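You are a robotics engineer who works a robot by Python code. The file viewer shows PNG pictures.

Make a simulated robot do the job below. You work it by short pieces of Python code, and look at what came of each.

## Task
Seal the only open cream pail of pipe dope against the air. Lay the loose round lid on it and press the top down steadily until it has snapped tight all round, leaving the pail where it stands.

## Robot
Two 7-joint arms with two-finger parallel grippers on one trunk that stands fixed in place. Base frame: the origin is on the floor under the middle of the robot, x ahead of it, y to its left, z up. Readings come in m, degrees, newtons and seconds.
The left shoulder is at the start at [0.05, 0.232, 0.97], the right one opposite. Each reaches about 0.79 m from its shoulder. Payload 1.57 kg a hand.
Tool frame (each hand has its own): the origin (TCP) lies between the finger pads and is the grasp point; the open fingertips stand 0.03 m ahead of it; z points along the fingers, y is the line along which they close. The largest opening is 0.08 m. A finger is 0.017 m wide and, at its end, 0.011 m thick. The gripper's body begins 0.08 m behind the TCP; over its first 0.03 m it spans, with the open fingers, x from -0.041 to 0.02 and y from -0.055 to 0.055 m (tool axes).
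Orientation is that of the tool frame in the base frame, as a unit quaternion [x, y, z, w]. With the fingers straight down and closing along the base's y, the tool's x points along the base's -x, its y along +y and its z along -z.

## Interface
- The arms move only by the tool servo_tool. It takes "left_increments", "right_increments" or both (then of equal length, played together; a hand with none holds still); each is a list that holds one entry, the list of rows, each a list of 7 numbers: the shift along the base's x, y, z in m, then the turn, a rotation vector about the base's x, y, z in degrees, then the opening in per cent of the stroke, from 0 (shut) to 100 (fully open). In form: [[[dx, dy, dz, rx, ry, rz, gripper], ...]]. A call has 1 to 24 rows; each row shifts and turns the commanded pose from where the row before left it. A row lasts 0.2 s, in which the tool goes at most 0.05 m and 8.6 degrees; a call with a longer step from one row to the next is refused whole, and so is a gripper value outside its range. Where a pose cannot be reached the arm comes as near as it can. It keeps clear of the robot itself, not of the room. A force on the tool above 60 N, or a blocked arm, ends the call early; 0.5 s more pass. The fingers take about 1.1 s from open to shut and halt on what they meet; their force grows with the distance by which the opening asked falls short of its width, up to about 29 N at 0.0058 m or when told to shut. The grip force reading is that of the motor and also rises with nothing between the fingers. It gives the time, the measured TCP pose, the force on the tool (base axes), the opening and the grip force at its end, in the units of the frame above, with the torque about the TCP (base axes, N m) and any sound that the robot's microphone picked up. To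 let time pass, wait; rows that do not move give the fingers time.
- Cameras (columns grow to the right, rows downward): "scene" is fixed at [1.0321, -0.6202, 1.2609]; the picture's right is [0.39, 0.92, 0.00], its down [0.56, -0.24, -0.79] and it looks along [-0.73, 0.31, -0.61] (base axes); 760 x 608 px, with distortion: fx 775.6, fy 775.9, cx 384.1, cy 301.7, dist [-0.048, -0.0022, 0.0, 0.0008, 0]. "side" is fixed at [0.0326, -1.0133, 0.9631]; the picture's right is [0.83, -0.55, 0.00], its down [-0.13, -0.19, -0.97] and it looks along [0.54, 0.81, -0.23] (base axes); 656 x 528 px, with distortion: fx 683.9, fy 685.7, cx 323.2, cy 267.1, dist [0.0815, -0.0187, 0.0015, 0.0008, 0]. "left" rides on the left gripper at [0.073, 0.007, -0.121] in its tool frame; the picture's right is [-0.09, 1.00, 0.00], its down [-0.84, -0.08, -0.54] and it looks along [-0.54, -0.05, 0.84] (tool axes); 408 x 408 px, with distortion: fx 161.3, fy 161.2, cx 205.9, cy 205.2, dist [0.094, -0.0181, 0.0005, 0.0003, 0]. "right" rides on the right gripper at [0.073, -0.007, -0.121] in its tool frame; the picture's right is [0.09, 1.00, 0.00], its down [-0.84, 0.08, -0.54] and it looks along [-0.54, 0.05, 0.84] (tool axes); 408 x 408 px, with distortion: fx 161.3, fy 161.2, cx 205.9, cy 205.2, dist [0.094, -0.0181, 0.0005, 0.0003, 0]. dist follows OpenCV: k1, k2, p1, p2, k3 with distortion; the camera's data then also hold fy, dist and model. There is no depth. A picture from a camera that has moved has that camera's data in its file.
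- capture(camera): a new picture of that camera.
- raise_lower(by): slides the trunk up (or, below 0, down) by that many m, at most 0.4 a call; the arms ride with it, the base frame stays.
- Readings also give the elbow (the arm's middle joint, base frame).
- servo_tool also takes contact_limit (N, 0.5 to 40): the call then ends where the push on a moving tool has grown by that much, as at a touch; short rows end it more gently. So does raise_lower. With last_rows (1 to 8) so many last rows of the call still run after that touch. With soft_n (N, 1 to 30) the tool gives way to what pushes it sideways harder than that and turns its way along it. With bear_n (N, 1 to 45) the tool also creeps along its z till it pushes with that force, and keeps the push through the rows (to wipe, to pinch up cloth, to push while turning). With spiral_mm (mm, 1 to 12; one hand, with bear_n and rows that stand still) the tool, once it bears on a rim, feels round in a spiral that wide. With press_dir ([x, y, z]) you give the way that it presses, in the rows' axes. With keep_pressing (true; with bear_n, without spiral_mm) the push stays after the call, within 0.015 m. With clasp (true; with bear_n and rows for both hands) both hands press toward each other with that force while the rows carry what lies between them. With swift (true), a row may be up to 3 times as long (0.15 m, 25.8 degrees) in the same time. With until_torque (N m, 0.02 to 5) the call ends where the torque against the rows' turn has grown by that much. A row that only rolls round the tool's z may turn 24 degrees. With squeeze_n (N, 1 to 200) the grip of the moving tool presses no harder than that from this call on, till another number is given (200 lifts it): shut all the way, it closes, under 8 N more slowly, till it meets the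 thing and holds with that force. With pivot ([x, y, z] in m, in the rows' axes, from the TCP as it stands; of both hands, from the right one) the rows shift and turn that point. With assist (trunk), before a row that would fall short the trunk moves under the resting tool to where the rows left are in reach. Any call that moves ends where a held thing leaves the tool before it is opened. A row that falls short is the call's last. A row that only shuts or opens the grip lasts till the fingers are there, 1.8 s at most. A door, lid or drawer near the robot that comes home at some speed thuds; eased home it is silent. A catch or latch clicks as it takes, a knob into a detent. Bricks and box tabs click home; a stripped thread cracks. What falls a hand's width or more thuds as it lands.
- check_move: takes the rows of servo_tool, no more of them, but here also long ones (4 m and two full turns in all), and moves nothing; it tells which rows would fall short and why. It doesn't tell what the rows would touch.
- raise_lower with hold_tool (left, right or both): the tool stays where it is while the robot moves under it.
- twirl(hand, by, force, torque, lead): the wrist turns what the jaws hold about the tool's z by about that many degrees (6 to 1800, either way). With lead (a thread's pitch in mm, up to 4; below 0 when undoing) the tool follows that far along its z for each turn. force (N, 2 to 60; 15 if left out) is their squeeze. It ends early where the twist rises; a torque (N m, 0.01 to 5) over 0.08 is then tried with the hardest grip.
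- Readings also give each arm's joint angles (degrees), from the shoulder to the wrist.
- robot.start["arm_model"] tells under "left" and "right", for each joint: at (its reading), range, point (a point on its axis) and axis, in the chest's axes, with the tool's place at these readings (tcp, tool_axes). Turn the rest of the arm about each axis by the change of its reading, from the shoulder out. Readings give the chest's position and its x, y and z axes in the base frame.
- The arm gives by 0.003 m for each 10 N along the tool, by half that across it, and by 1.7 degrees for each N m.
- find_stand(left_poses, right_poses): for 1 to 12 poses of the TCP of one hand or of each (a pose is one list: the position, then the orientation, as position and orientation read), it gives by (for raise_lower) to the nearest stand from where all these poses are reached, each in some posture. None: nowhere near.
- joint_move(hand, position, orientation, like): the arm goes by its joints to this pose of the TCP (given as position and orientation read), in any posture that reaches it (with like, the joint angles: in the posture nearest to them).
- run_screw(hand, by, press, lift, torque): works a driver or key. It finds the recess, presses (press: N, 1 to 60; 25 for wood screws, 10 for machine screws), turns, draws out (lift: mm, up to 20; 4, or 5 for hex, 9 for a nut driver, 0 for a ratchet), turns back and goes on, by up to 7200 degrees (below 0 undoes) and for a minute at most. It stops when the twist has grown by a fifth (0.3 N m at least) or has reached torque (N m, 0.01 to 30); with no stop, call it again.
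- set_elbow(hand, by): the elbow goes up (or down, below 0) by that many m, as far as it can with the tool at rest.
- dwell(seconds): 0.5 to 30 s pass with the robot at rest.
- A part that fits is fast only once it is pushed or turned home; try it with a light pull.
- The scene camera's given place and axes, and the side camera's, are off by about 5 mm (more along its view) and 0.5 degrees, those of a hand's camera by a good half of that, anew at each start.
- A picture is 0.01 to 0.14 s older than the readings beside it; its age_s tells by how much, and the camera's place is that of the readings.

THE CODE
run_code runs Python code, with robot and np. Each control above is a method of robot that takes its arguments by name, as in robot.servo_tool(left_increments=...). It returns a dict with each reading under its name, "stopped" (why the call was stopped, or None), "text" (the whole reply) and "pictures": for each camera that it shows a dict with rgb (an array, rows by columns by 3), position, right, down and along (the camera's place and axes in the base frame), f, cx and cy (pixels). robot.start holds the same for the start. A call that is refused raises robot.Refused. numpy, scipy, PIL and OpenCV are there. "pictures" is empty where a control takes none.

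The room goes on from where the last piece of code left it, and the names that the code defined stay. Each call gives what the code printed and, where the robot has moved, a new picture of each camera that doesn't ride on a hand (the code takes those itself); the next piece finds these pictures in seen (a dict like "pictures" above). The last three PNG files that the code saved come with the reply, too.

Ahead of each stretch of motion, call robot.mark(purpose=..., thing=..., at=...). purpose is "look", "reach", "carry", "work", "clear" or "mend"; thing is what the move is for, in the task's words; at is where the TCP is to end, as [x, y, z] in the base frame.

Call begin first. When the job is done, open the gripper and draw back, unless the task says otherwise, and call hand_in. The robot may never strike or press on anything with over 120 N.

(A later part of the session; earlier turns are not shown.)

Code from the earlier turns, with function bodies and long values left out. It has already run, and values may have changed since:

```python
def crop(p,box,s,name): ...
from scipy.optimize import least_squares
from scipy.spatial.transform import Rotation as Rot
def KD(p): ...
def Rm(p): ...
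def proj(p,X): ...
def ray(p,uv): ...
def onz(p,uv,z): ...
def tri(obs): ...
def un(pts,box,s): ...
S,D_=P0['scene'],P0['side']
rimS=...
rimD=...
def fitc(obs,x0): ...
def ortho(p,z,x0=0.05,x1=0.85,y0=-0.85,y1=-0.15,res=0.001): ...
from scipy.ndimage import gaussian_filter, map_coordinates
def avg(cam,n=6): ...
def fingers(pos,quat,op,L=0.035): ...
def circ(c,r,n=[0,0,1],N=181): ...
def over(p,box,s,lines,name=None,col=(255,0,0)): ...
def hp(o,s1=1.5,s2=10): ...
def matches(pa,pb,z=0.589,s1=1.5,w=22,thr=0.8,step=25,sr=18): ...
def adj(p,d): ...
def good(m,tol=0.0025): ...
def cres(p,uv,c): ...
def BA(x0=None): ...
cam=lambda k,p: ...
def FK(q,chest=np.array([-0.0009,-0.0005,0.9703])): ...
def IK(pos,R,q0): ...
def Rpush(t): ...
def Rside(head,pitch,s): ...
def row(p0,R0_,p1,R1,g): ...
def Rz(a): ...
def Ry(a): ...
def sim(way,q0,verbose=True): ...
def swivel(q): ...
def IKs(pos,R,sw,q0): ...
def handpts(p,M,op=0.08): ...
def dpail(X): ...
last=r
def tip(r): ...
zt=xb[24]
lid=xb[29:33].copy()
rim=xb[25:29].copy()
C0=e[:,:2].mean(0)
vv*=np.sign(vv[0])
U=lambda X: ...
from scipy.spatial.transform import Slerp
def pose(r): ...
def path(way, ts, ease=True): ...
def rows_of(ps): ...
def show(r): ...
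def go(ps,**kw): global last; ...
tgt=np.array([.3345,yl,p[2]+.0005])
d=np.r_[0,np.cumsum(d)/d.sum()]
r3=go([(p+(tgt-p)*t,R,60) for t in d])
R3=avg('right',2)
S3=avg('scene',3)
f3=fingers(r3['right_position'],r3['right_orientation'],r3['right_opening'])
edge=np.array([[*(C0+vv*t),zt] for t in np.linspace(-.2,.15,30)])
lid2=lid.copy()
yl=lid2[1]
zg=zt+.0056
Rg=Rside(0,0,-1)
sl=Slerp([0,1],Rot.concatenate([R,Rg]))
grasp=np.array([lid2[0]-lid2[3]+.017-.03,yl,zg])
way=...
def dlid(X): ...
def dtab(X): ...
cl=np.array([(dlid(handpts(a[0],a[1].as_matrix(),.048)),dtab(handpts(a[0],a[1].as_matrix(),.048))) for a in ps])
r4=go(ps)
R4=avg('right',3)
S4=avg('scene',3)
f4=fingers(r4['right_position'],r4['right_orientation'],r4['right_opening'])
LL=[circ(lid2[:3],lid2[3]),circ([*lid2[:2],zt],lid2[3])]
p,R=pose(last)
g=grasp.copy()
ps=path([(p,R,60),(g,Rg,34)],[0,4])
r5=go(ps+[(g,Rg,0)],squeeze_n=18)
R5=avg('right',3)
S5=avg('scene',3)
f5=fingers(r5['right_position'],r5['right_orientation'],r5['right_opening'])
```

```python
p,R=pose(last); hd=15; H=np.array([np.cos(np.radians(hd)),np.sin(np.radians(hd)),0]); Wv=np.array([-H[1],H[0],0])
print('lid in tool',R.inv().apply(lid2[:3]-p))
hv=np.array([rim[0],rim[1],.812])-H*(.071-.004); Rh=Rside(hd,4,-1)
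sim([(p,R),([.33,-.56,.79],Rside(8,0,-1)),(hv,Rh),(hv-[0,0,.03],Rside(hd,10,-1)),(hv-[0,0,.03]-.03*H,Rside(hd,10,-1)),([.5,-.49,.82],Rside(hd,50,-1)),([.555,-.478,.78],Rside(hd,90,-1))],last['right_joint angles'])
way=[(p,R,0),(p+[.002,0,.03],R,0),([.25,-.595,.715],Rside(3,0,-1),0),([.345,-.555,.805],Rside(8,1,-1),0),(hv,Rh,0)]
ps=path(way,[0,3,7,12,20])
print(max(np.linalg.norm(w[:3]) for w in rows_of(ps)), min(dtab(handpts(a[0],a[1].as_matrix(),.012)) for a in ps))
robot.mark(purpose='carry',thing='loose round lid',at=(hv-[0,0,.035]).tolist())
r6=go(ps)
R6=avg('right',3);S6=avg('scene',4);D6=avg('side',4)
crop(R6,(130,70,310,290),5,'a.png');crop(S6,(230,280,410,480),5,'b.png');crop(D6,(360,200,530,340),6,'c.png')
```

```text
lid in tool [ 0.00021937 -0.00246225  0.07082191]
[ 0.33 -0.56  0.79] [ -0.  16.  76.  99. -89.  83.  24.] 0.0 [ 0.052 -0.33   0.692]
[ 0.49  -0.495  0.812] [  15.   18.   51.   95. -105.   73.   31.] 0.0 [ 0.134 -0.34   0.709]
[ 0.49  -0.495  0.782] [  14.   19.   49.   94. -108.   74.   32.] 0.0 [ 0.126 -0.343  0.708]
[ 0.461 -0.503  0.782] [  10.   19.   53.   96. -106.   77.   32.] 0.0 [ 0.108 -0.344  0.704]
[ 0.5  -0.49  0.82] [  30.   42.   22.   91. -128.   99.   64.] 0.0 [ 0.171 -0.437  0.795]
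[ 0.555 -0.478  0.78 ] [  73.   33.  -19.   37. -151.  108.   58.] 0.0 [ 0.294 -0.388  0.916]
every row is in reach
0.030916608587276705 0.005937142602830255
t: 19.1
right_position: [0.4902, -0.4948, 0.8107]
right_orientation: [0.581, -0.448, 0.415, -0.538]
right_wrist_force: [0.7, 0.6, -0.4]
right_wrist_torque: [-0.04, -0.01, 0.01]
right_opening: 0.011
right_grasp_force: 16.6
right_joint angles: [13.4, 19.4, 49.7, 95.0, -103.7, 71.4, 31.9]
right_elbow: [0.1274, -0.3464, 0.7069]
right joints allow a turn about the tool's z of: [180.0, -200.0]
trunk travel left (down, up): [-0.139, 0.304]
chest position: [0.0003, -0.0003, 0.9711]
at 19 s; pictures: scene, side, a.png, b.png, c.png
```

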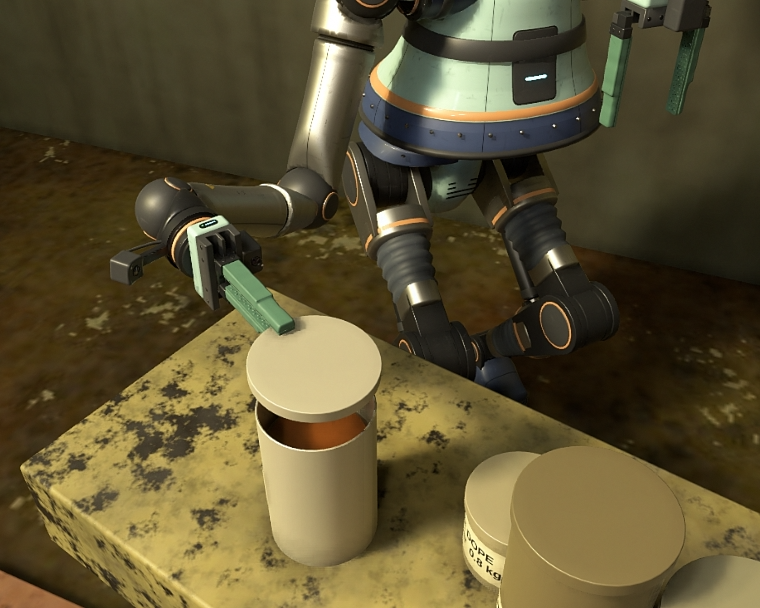

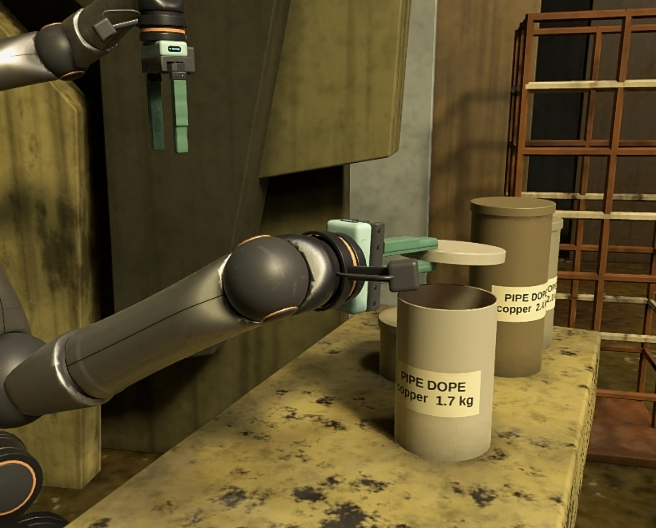

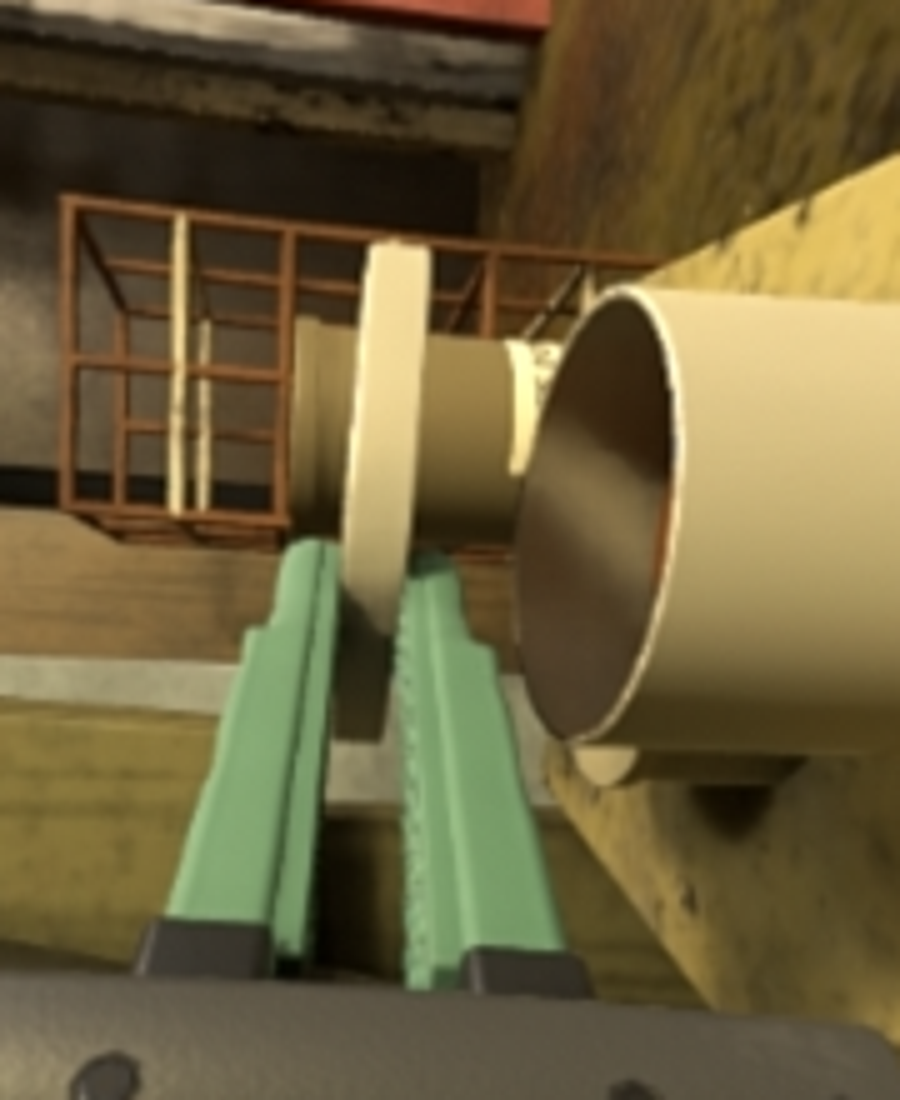

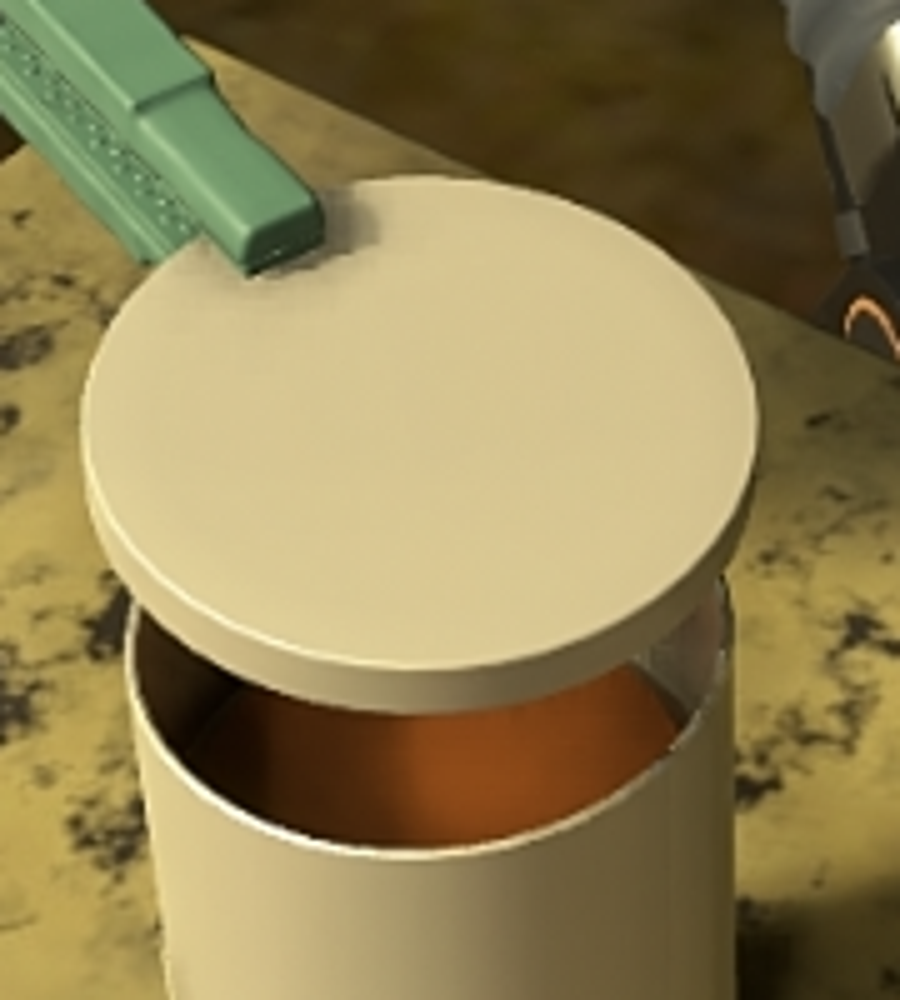

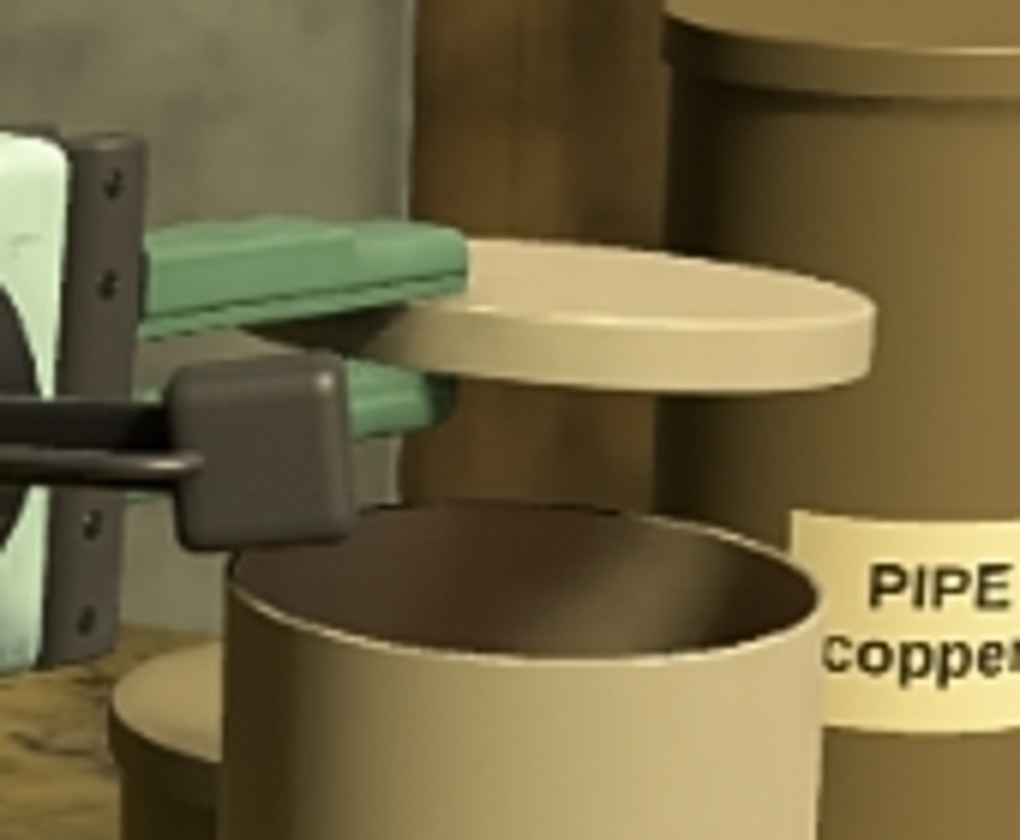

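```python
def cres3(p,uv,c,n,rad):
    C=proj(p,circ(c,rad,n,721)); out=[]
    for u in uv:
        i=min(np.argmin(((C-u)**2).sum(1)),len(C)-2); t=C[i+1]-C[i]; t/=np.linalg.norm(t); e=u-C[i]; out.append(t[0]*e[1]-t[1]*e[0])
    return out
def snap(p,uv,c,n,rad,w=1.2):
    C=proj(p,circ(c,rad,n,721)); im=p['rgb'].astype(float); out=[]
    for u in uv:
        i=min(np.argmin(((C-u)**2).sum(1)),len(C)-2); t=C[i+1]-C[i]; t/=np.linalg.norm(t); nn=np.array([-t[1],t[0]])
        s=np.linspace(-w,w,49); P=u+s[:,None]*nn
        v=np.mean([np.stack([map_coordinates(im[...,k],[(P+o*t)[:,1],(P+o*t)[:,0]],order=3,prefilter=False) for k in range(3)],1) for o in(-.7,0,.7)],0)
        g=np.linalg.norm(np.gradient(v,axis=0),axis=1); out.append(P[g.argmax()])
    return np.array(out)
p6,Q6=pose(r6); c0=p6+Q6.apply([0,-.006,.0708]); n0=Q6.apply([0,-1,0])
Sc6,Dc6,Rc6=cam('S',S6),cam('D',D6),cam('R',R6)
tS=un([(82,420),(90,365),(120,305),(165,260),(380,177),(440,174),(520,186),(600,214),(680,262),(730,320),(757,390),(752,465),(715,540),(640,612),(560,649),(480,668)],(230,280),5)
bS=un([(160,622),(230,672),(300,699),(380,713),(460,713),(540,698),(610,671)],(230,280),5)
tD=un([(500,238),(560,240),(620,245),(700,254),(780,269),(840,288)],(360,200),6)
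tD2=un([(500,311),(580,321),(660,327),(740,329),(810,326)],(360,200),6)
bD=un([(480,377),(540,385),(620,391),(700,394),(780,393),(840,386)],(360,200),6)
tS=snap(Sc6,tS,c0,n0,.058);bS=snap(Sc6,bS,c0-.012*n0,n0,.058);tD=snap(Dc6,tD,c0,n0,.058);bD=snap(Dc6,bD,c0-.012*n0,n0,.058)
eD=un([(876,318)],(360,200),6)
def f(x):
    n=np.array([x[3],x[4],1]);n/=np.linalg.norm(n);c=x[:3]
    return np.r_[cres3(Sc6,tS,c,n,x[5]),cres3(Sc6,bS,c-x[6]*n,n,x[5]),cres3(Dc6,np.vstack([tD,eD]),c,n,x[5]),.4*np.array(cres3(Dc6,tD2,c,n,x[5])),cres3(Dc6,bD,c-x[6]*n,n,x[5])]
s_=least_squares(f,np.r_[c0,n0[:2],.058,.012],x_scale=.01,diff_step=1e-5);x=s_.x
print(np.round(x,4),np.sqrt((s_.fun**2).mean()),'pred',np.round(c0,4),np.round(n0,4))
c6=x[:3];n6=np.array([x[3],x[4],1]);n6/=np.linalg.norm(n6)
print('in tool',Q6.inv().apply(c6-p6),Q6.inv().apply(n6))
print('rim',rim, fitc([(cam('S',S),rimS),(cam('D',D_),rimD)],rim))
print('offset H,W',(c6-rim[:3])@H,(c6-rim[:3])@Wv)
LL=[circ(c6,x[5],n6),circ(c6-x[6]*n6,x[5],n6),circ(rim[:3],rim[3])]+fingers(r6['right_position'],r6['right_orientation'],.011)
over(Rc6,(160,100,290,240),7,LL,'a.png');over(Sc6,(230,280,410,480),5,LL,'b.png');over(Dc6,(360,200,530,340),6,LL,'c.png');
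```

```text
[ 0.5591 -0.4775  0.8086  0.0908  0.0203  0.0579  0.011 ] 0.21743703979377885 pred [ 0.5589 -0.4767  0.8113] [0.074  0.0196 0.9971]
in tool [ 0.00080166 -0.00334186  0.07092993] [ 0.00362172 -0.99986465  0.01604852]
rim [ 0.55507696 -0.47765388  0.75210168  0.05504615] (array([ 0.55518183, -0.4775949 ,  0.75224649,  0.05462481]), np.float64(0.45391635483173576))
offset H,W 0.0038686687164858563 -0.0009195814457706698
at 19 s; pictures: a.png, b.png, c.png
```

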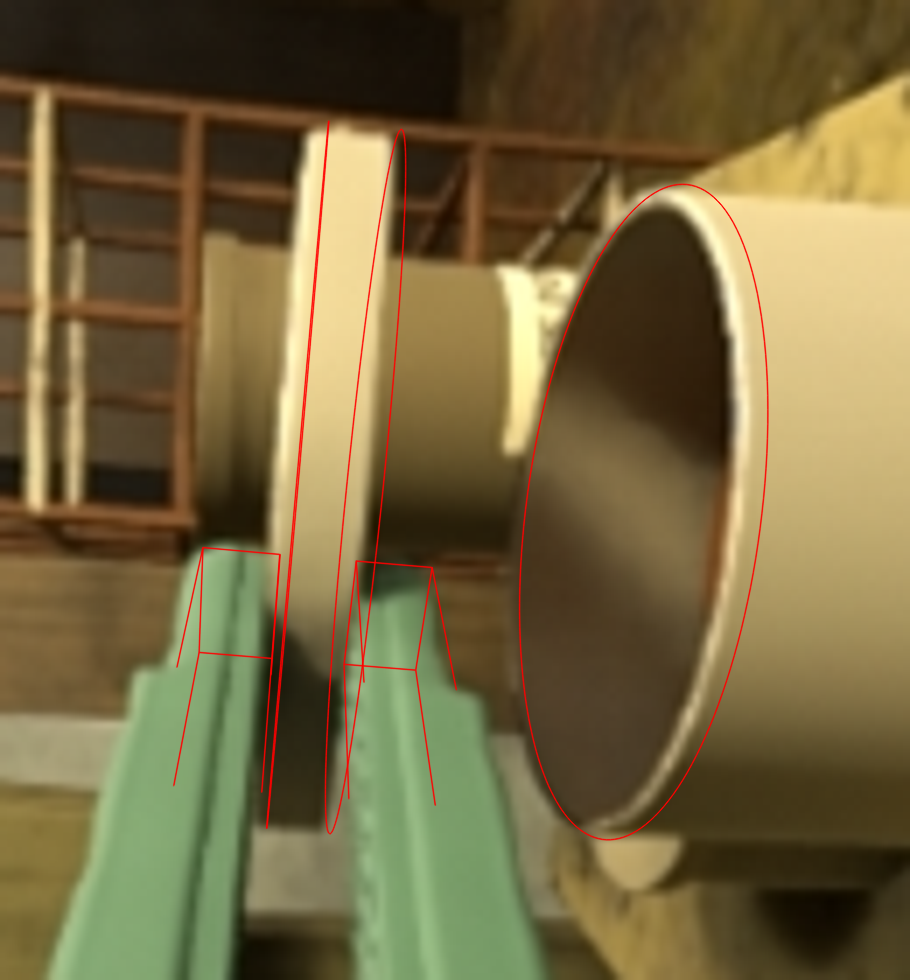

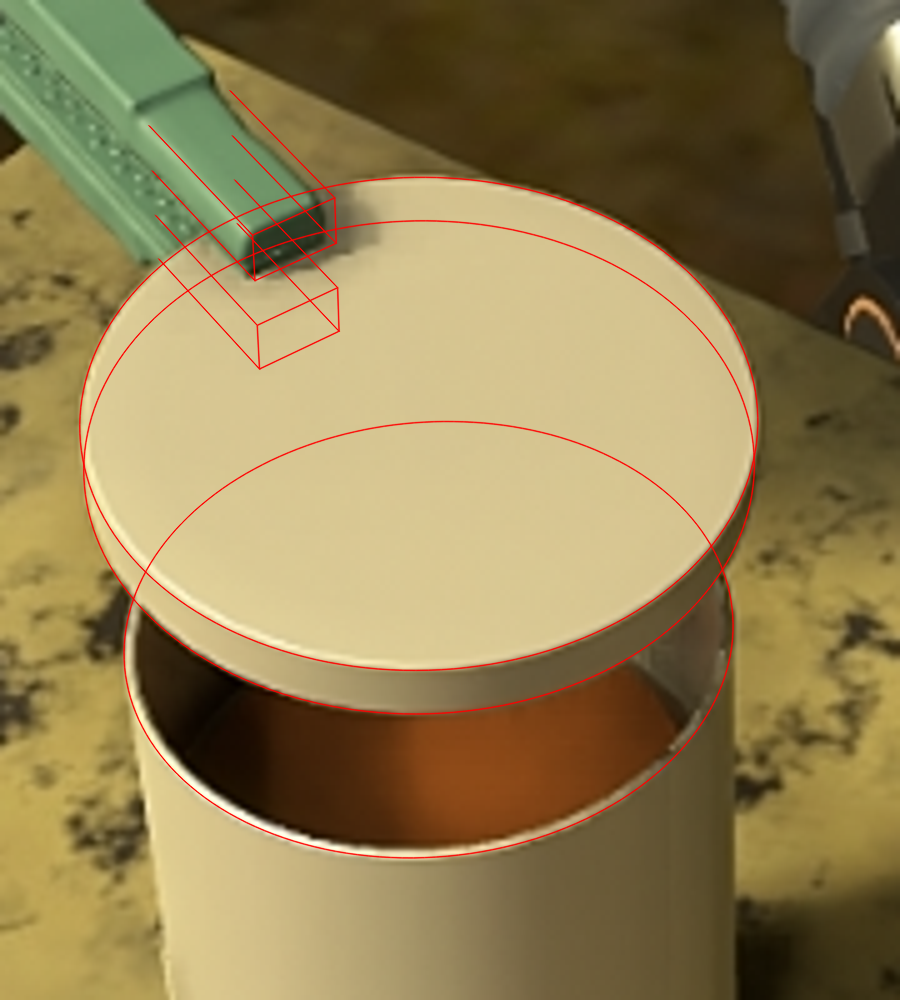

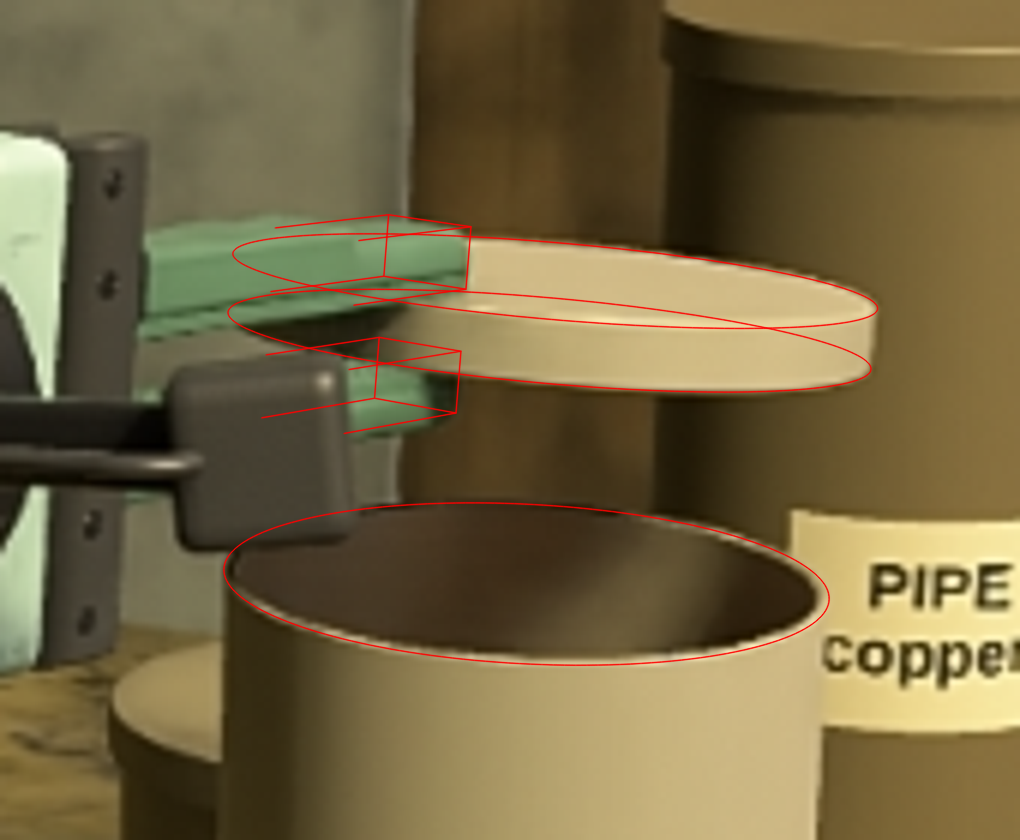

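```python
TH=.0115; b6=c6-x[6]*n6
th=np.radians(11.2); nt=np.sin(th)*H+[0,0,np.cos(th)]
ax=np.cross(n6,nt); Rd=Rot.from_rotvec(ax/np.linalg.norm(ax)*np.arcsin(np.linalg.norm(ax)))
rc=np.array([.5550,-.4775,.7523])
bt=rc+.0035*H+[0,0,.004]
pt=bt+Rd.apply(p6-b6); Qt=Rd*Q6; print(pt,pt-p6)
ps=path([(p6,Q6,0),(pt+[0,0,.011],Qt,0),(pt,Qt,0)],[0,5,11])
r7=go(ps,contact_limit=2.5)
R7=avg('right',3);S7=avg('scene',3);D7=avg('side',3)
LL=[circ(bt+x[6]*nt,x[5],nt),circ(bt,x[5],nt)]
crop(R7,(160,100,290,240),7,'a.png');over(cam('S',S7),(230,310,410,490),5,LL[:1],'b.png');crop(D7,(370,220,520,340),7,'c.png');
```

```text
[ 0.49216966 -0.49317846  0.77645673] [ 0.00196966  0.00162154 -0.03424327]
t: 21.6
right_position: [0.4918, -0.4939, 0.7759]
right_orientation: [0.609, -0.468, 0.393, -0.506]
right_wrist_force: [-0.5, 0.2, 0.0]
right_wrist_torque: [0.02, 0.03, -0.01]
right_opening: 0.011
right_grasp_force: 16.2
right_joint angles: [12.0, 19.6, 48.1, 93.5, -107.6, 71.8, 31.7]
right_elbow: [0.1215, -0.344, 0.7049]
right joints allow a turn about the tool's z of: [170.0, -200.0]
trunk travel left (down, up): [-0.139, 0.304]
chest position: [0.0003, -0.0003, 0.9708]
at 22 s; pictures: scene, side, a.png, b.png, c.png
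```

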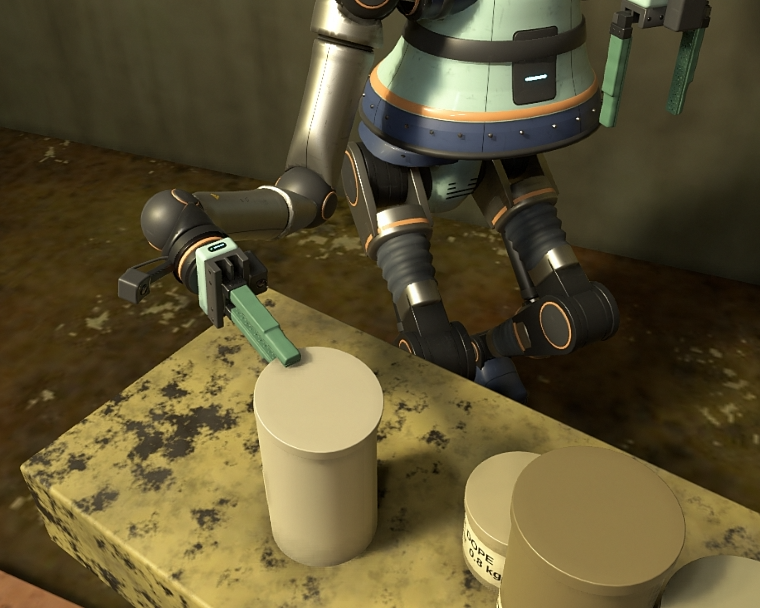

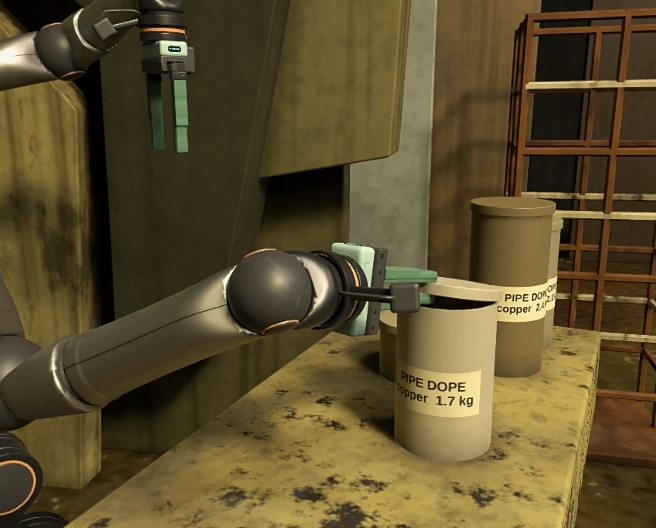

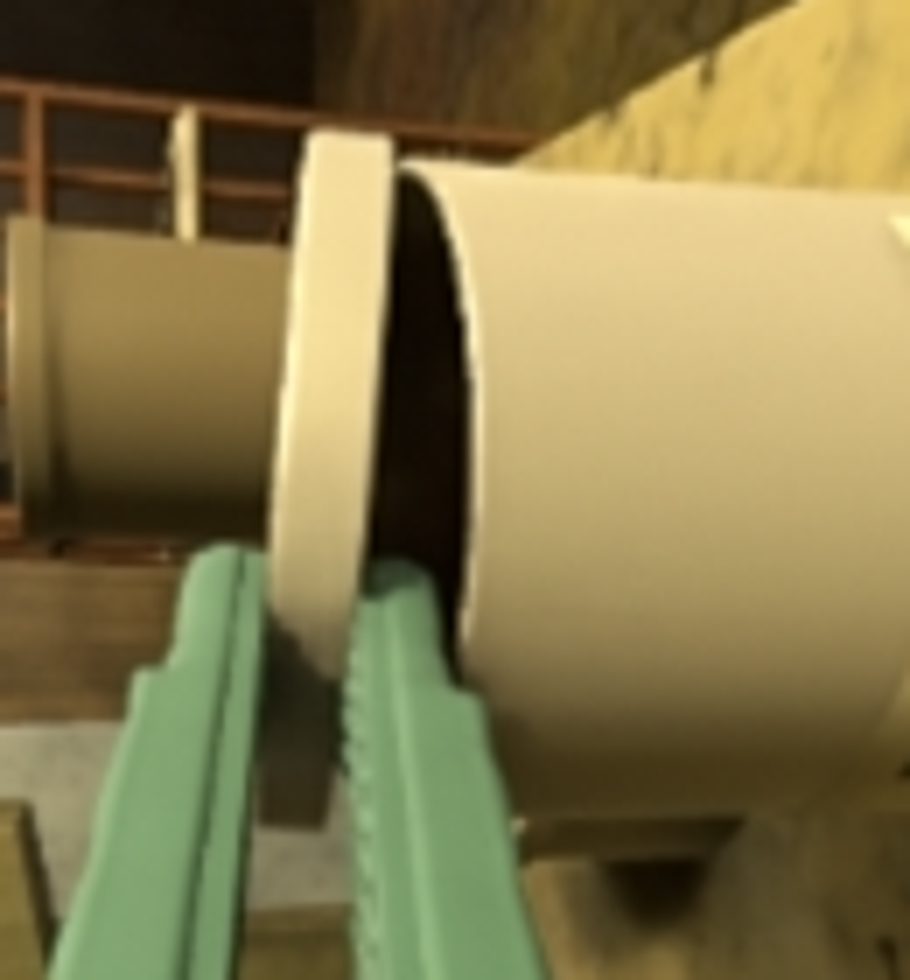

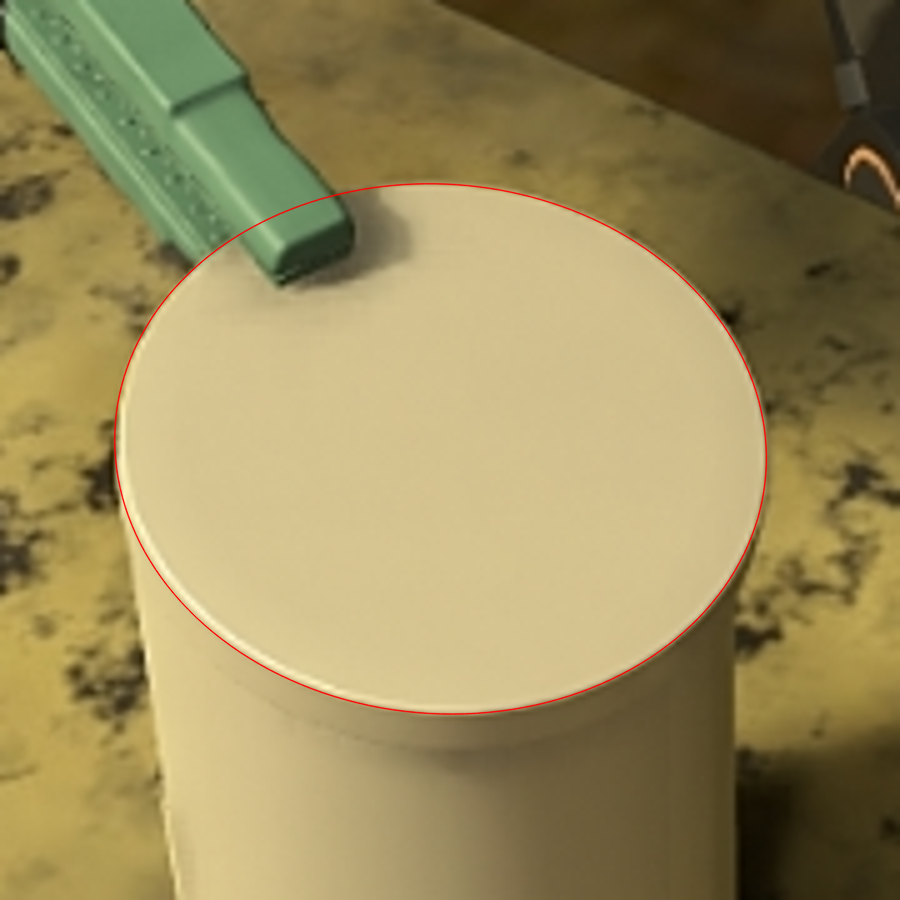

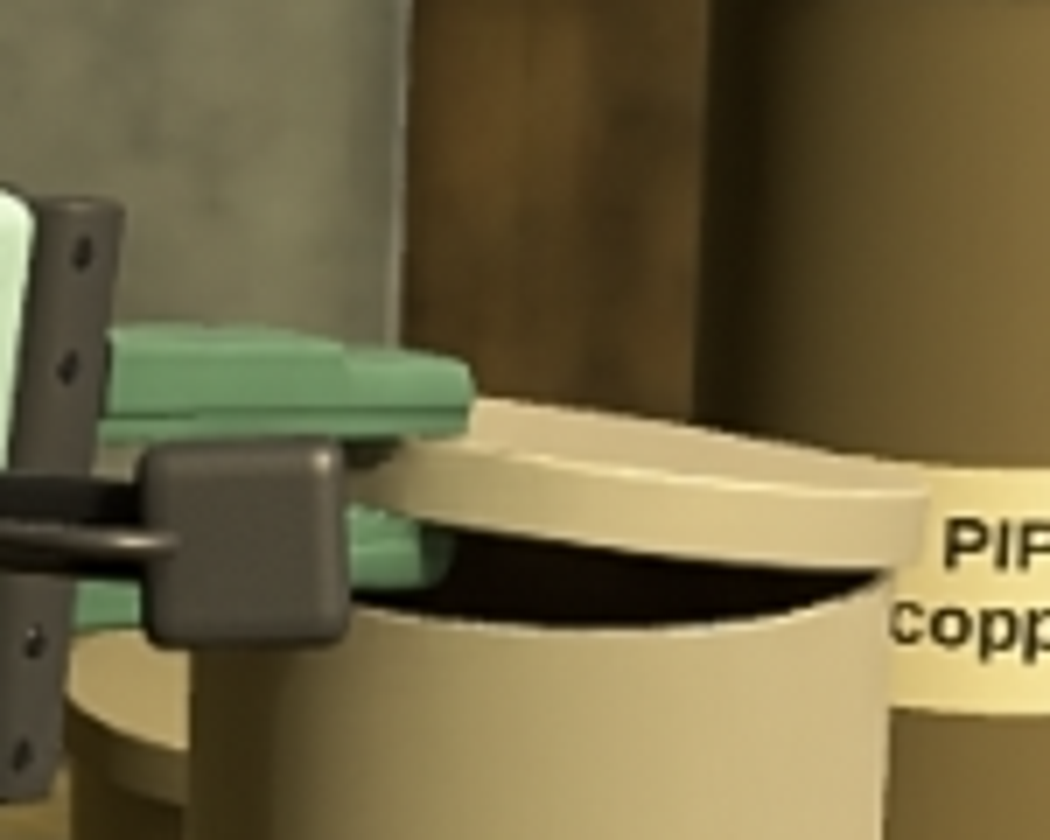

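```python
p,R=pose(last); zt_=R.apply([0,0,1]); up=np.array([0,0,1.])
a=p-.002*H; b=a+.002*up
ps=[(p,R,0),(a,R,0),(b,R,22),(b,R,22)]+[(b-zt_*d,R,22) for d in(.002,.005,.008,.011,.014,.017,.020,.024,.029,.033)]
robot.mark(purpose='clear',thing='loose round lid',at=ps[-1][0].tolist())
r8=go(ps)
R8=avg('right',3);S8=avg('scene',4);D8=avg('side',4)
crop(R8,(160,100,290,240),7,'a.png');crop(S8,(230,320,410,490),5,'b.png');crop(D8,(370,220,520,340),7,'c.png');
```

```text
t: 24.5
right_position: [0.4587, -0.5012, 0.7851]
right_orientation: [0.609, -0.468, 0.393, -0.506]
right_wrist_force: [0.9, 0.2, 0.2]
right_wrist_torque: [-0.02, 0.04, -0.01]
right_opening: 0.0172
right_grasp_force: 0.1
right_joint angles: [7.7, 20.2, 52.3, 97.8, -104.4, 74.7, 33.2]
right_elbow: [0.0986, -0.3484, 0.7024]
right joints allow a turn about the tool's z of: [170.0, -200.0]
trunk travel left (down, up): [-0.139, 0.304]
chest position: [0.0003, -0.0003, 0.9708]
at 25 s; pictures: scene, side, a.png, b.png, c.png
```

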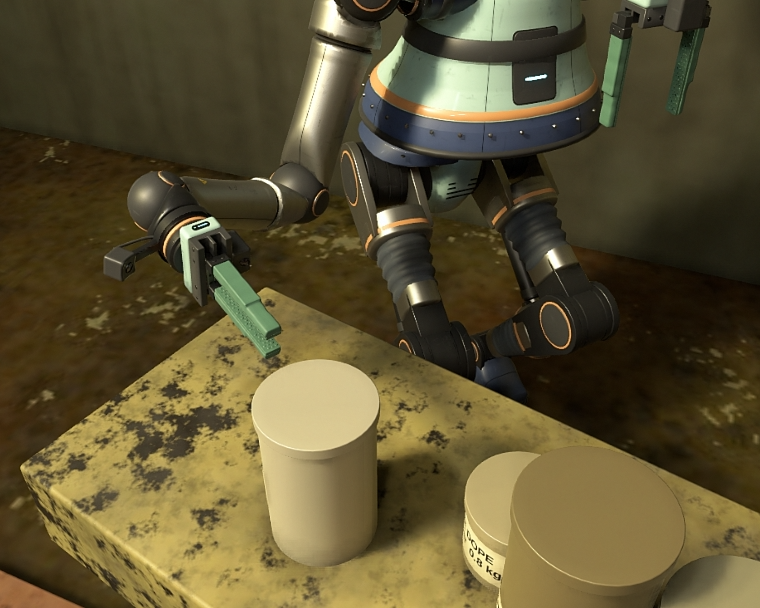

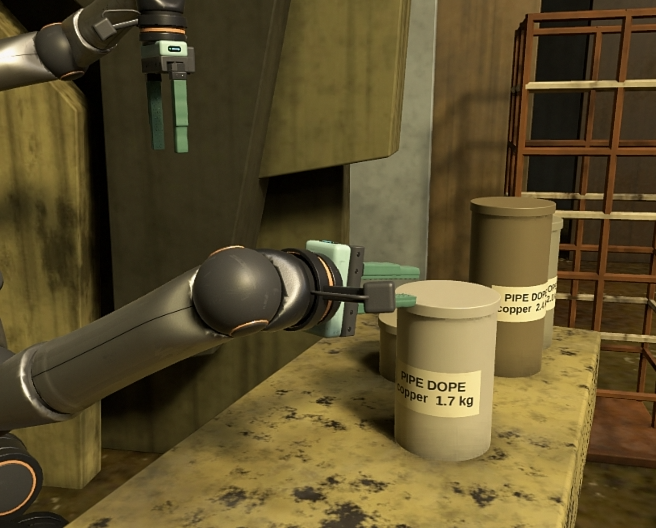

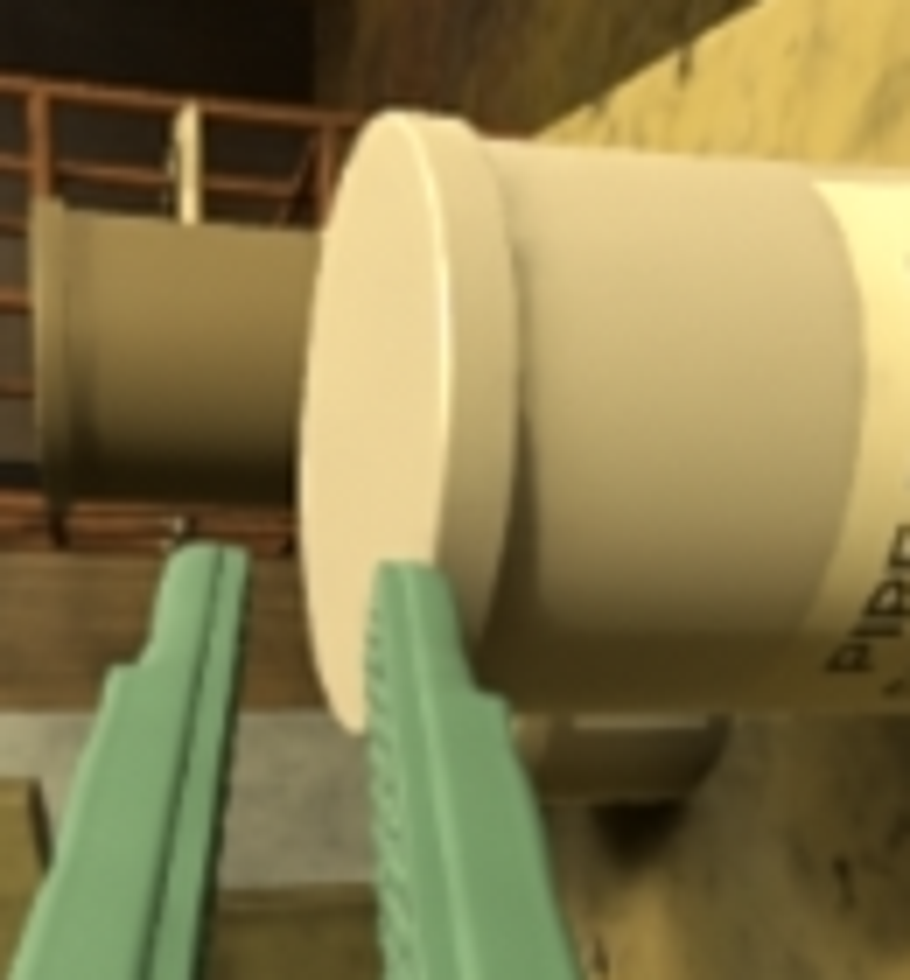

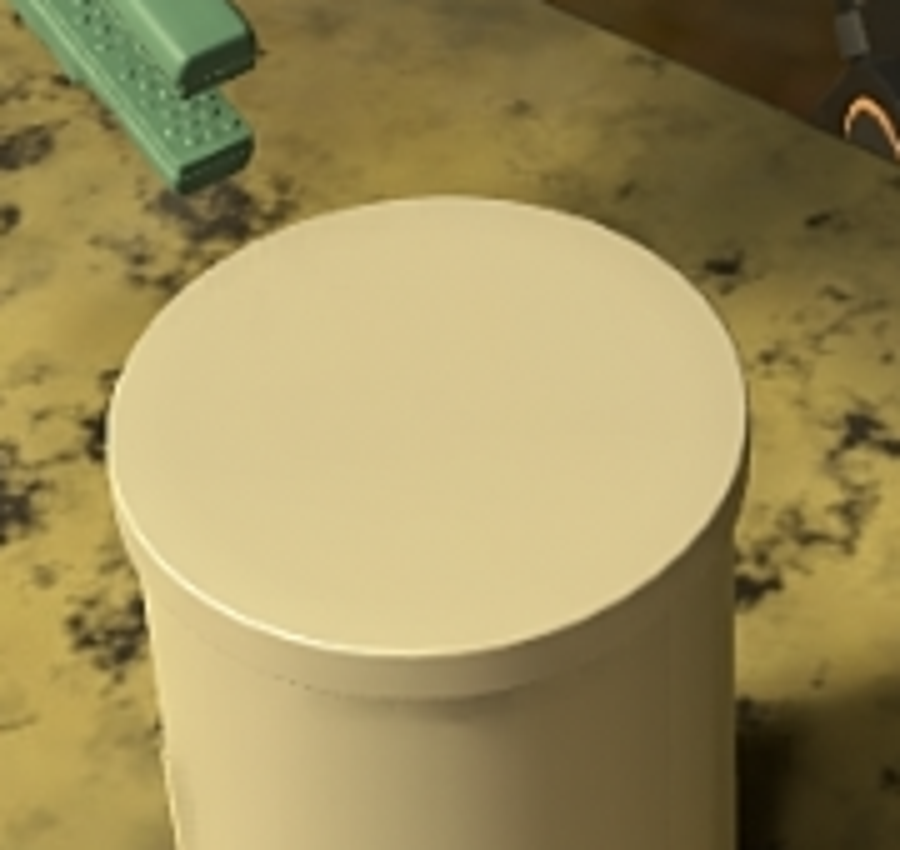

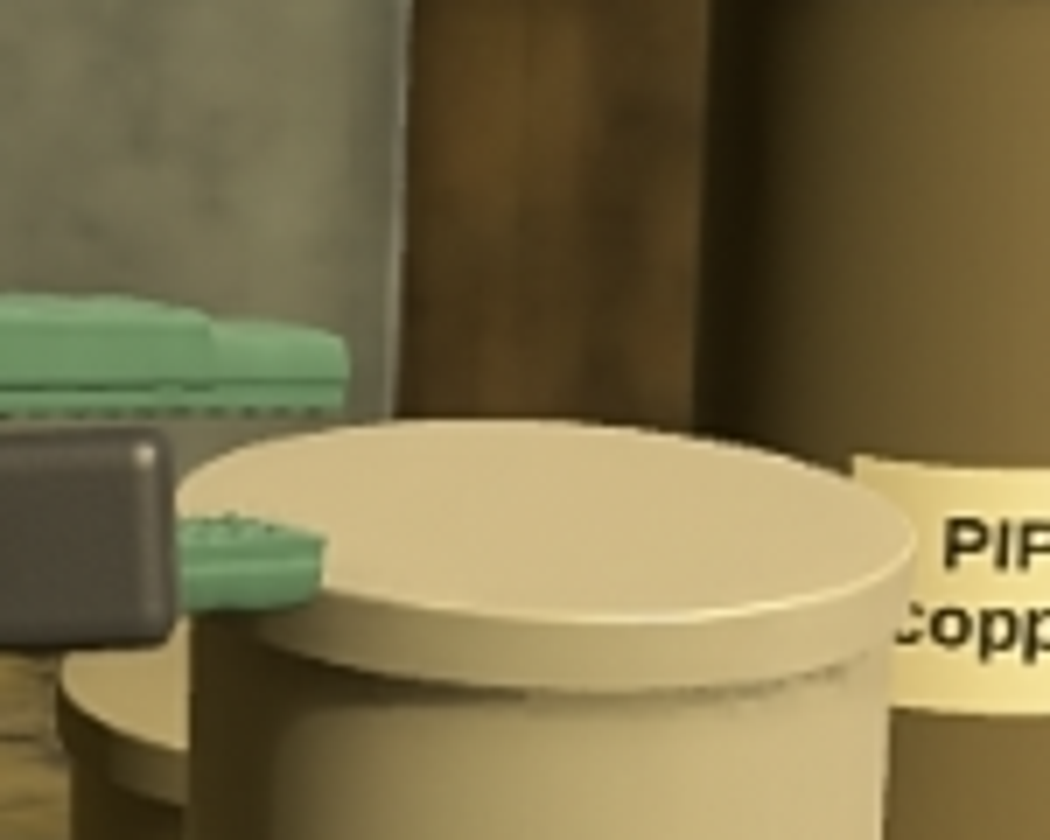

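```python
tS8=un([(107,440),(117,385),(150,322),(200,272),(280,224),(360,201),(450,194),(540,204),(620,232),(690,283),(735,350),(748,410),(725,492),(660,573),(580,624),(500,650)],(230,320),5)
tD8=un([(190,478),(250,447),(330,428),(420,420),(520,420),(620,426),(720,441),(800,463)],(370,220),7)
tD8b=un([(400,608),(480,617),(560,623),(640,624),(720,620),(800,607),(917,536)],(370,220),7)
def fitlid(Sp,Dp,w=1.2):
    Sc,Dc=cam('S',Sp),cam('D',Dp);c0=rc+[0,0,.003];n0=[0,0,1]
    a=snap(Sc,tS8,c0,n0,.058,w);b=snap(Dc,tD8,c0,n0,.058,w)
    def f(x):
        n=np.array([x[3],x[4],1]);return np.r_[cres3(Sc,a,x[:3],n,x[5]),cres3(Dc,b,x[:3],n,x[5]),.4*np.array(cres3(Dc,tD8b,x[:3],n,x[5]))]
    s=least_squares(f,np.r_[c0,0.01,0.01,.058],x_scale=.01,diff_step=1e-4,loss='soft_l1',f_scale=.3)
    print(np.round(s.x,4),'rms',round(np.sqrt((s.fun**2).mean()),2),'off mm',np.round((s.x[:3]-rc)*1000,1),'tilt',np.degrees(np.hypot(*s.x[3:5])).round(2));return s.x
x8=fitlid(S8,D8)
p,R=pose(last)
for pit in(90,85):
    sim([(p,R),([.5,-.492,.81],Rside(hd,45,-1)),([.555,-.4775,.80],Rside(hd,pit,-1)),([.555,-.4775,.77],Rside(hd,pit,-1)),([.52,-.48,.86],Rside(hd,pit-10,-1))],last['right_joint angles'])
```

```text
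[ 5.550e-01 -4.780e-01  7.557e-01 -4.000e-04 -1.150e-02  5.790e-02] rms 0.14 off mm [-0.  -0.5  3.4] tilt 0.66
[ 0.5   -0.492  0.81 ] [  24.   42.   26.   93. -125.   93.   63.] 0.0 [ 0.153 -0.435  0.782]
[ 0.555 -0.478  0.8  ] [  76.   34.  -21.   36. -150.  110.   58.] 0.0 [ 0.296 -0.389  0.928]
[ 0.555 -0.478  0.77 ] [  72.   34.  -20.   37. -149.  107.   59.] 0.0 [ 0.292 -0.39   0.911]
[ 0.52 -0.48  0.86] [  70.   48.  -24.   63. -127.  115.   70.] 0.0 [ 0.245 -0.447  0.917]
every row is in reach
[ 0.5   -0.492  0.81 ] [  24.   42.   26.   93. -125.   93.   63.] 0.0 [ 0.153 -0.435  0.782]
[ 0.555 -0.478  0.8  ] [  70.   36.  -17.   46. -147.  110.   61.] 0.0 [ 0.283 -0.401  0.907]
[ 0.555 -0.478  0.77 ] [  66.   36.  -16.   46. -146.  107.   61.] 0.0 [ 0.278 -0.402  0.891]
[ 0.52 -0.48  0.86] [  63.   47.  -13.   68. -132.  115.   69.] 0.0 [ 0.241 -0.444  0.896]
every row is in reach
at 25 s; pictures: scene, side
```

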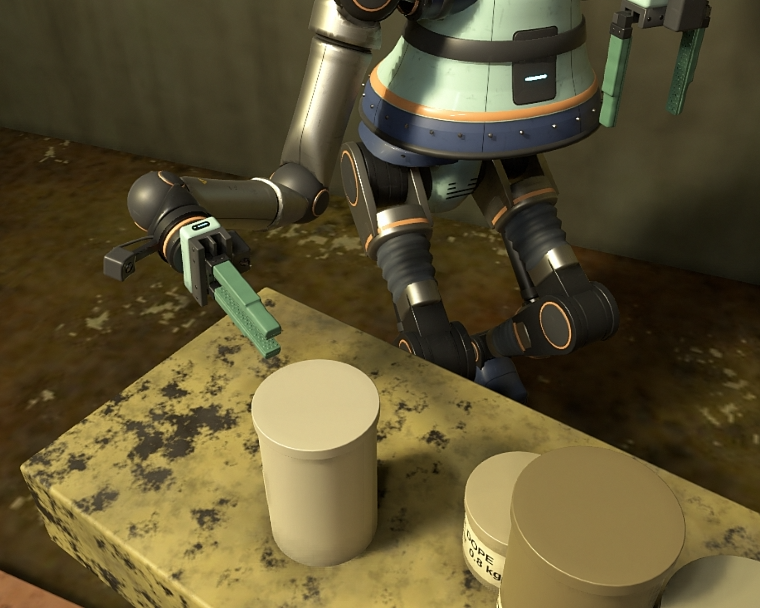

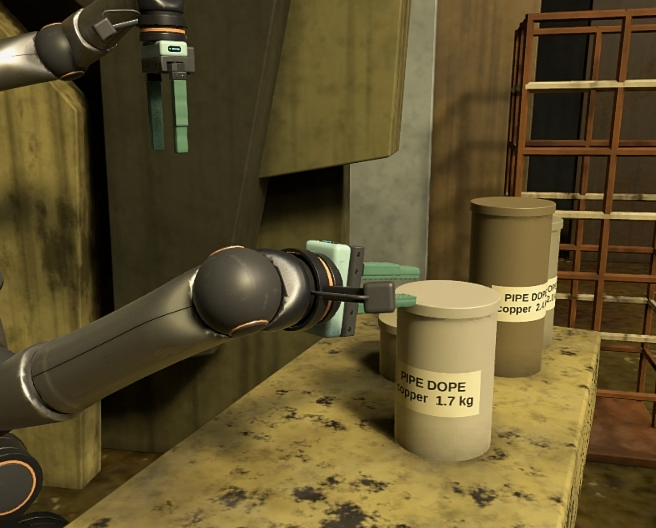

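```python
p,R=pose(last); Rv=Rside(hd,90,-1); pp=np.array([.555,-.4778,.7557+.03+.004]); sl=Slerp([0,1],Rot.concatenate([R,Rv]))
ps=path([(p,R,22),([.475,-.497,.803],sl(.25),10),([.54,-.482,.811],sl(.8),0),(pp+[0,0,.009],Rv,0),(pp,Rv,0)],[0,3,9,12,15])
print([round(dpail(handpts(a[0],a[1].as_matrix(),a[2]*.0008)),3) for a in ps])
robot.mark(purpose='reach',thing='top of the lid on the pail',at=pp.tolist())
r9=go(ps)
assert r9['stopped'] is None and np.linalg.norm(pose(r9)[0]-pp)<.004
robot.mark(purpose='work',thing='lid on the cream pail',at=(pp-[0,0,.005]).tolist())
last=r10=robot.servo_tool(right_increments=[[[0,0,0,0,0,0,0]]*12],bear_n=35);show(last)
S9=avg('scene',3);D9=avg('side',3)
crop(S9,(230,320,410,490),5,'b.png');crop(D9,(370,220,520,340),7,'c.png');
```

```text
[np.float64(0.02), np.float64(0.021), np.float64(0.022), np.float64(0.023), np.float64(0.022), np.float64(0.022), np.float64(0.023), np.float64(0.024), np.float64(0.025), np.float64(0.026), np.float64(0.024), np.float64(0.02), np.float64(0.016), np.float64(0.012), np.float64(0.009), np.float64(0.007)]
t: 27.8
right_position: [0.5537, -0.4795, 0.7877]
right_orientation: [0.793, -0.609, 0.001, -0.002]
right_wrist_force: [0.1, -0.4, 0.0]
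right_wrist_torque: [0.0, 0.02, 0.01]
right_opening: 0.0
right_grasp_force: 22.7
right_joint angles: [76.8, 38.2, -36.3, 37.3, -133.9, 106.1, 62.4]
right_elbow: [0.2862, -0.4049, 0.9315]
right joints allow a turn about the tool's z of: [110.0, -240.0]
trunk travel left (down, up): [-0.139, 0.304]
chest position: [0.0009, 0.0003, 0.9712]
t: 30.4
right_position: [0.5547, -0.4792, 0.7863]
right_orientation: [0.793, -0.609, 0.007, -0.005]
right_wrist_force: [-4.5, -3.2, 34.8]
right_mean force: [-3.33, -1.82, 27.77]
right_wrist_torque: [-0.02, 0.18, 0.0]
right_opening: 0.0
right_grasp_force: 22.7
right_joint angles: [75.8, 38.5, -36.2, 37.7, -133.5, 104.9, 62.5]
right_elbow: [0.286, -0.4054, 0.9248]
right joints allow a turn about the tool's z of: [110.0, -240.0]
trunk travel left (down, up): [-0.139, 0.304]
chest position: [-0.0036, 0.0021, 0.9718]
heard: snap
at 30 s; pictures: scene, side, b.png, c.png
```

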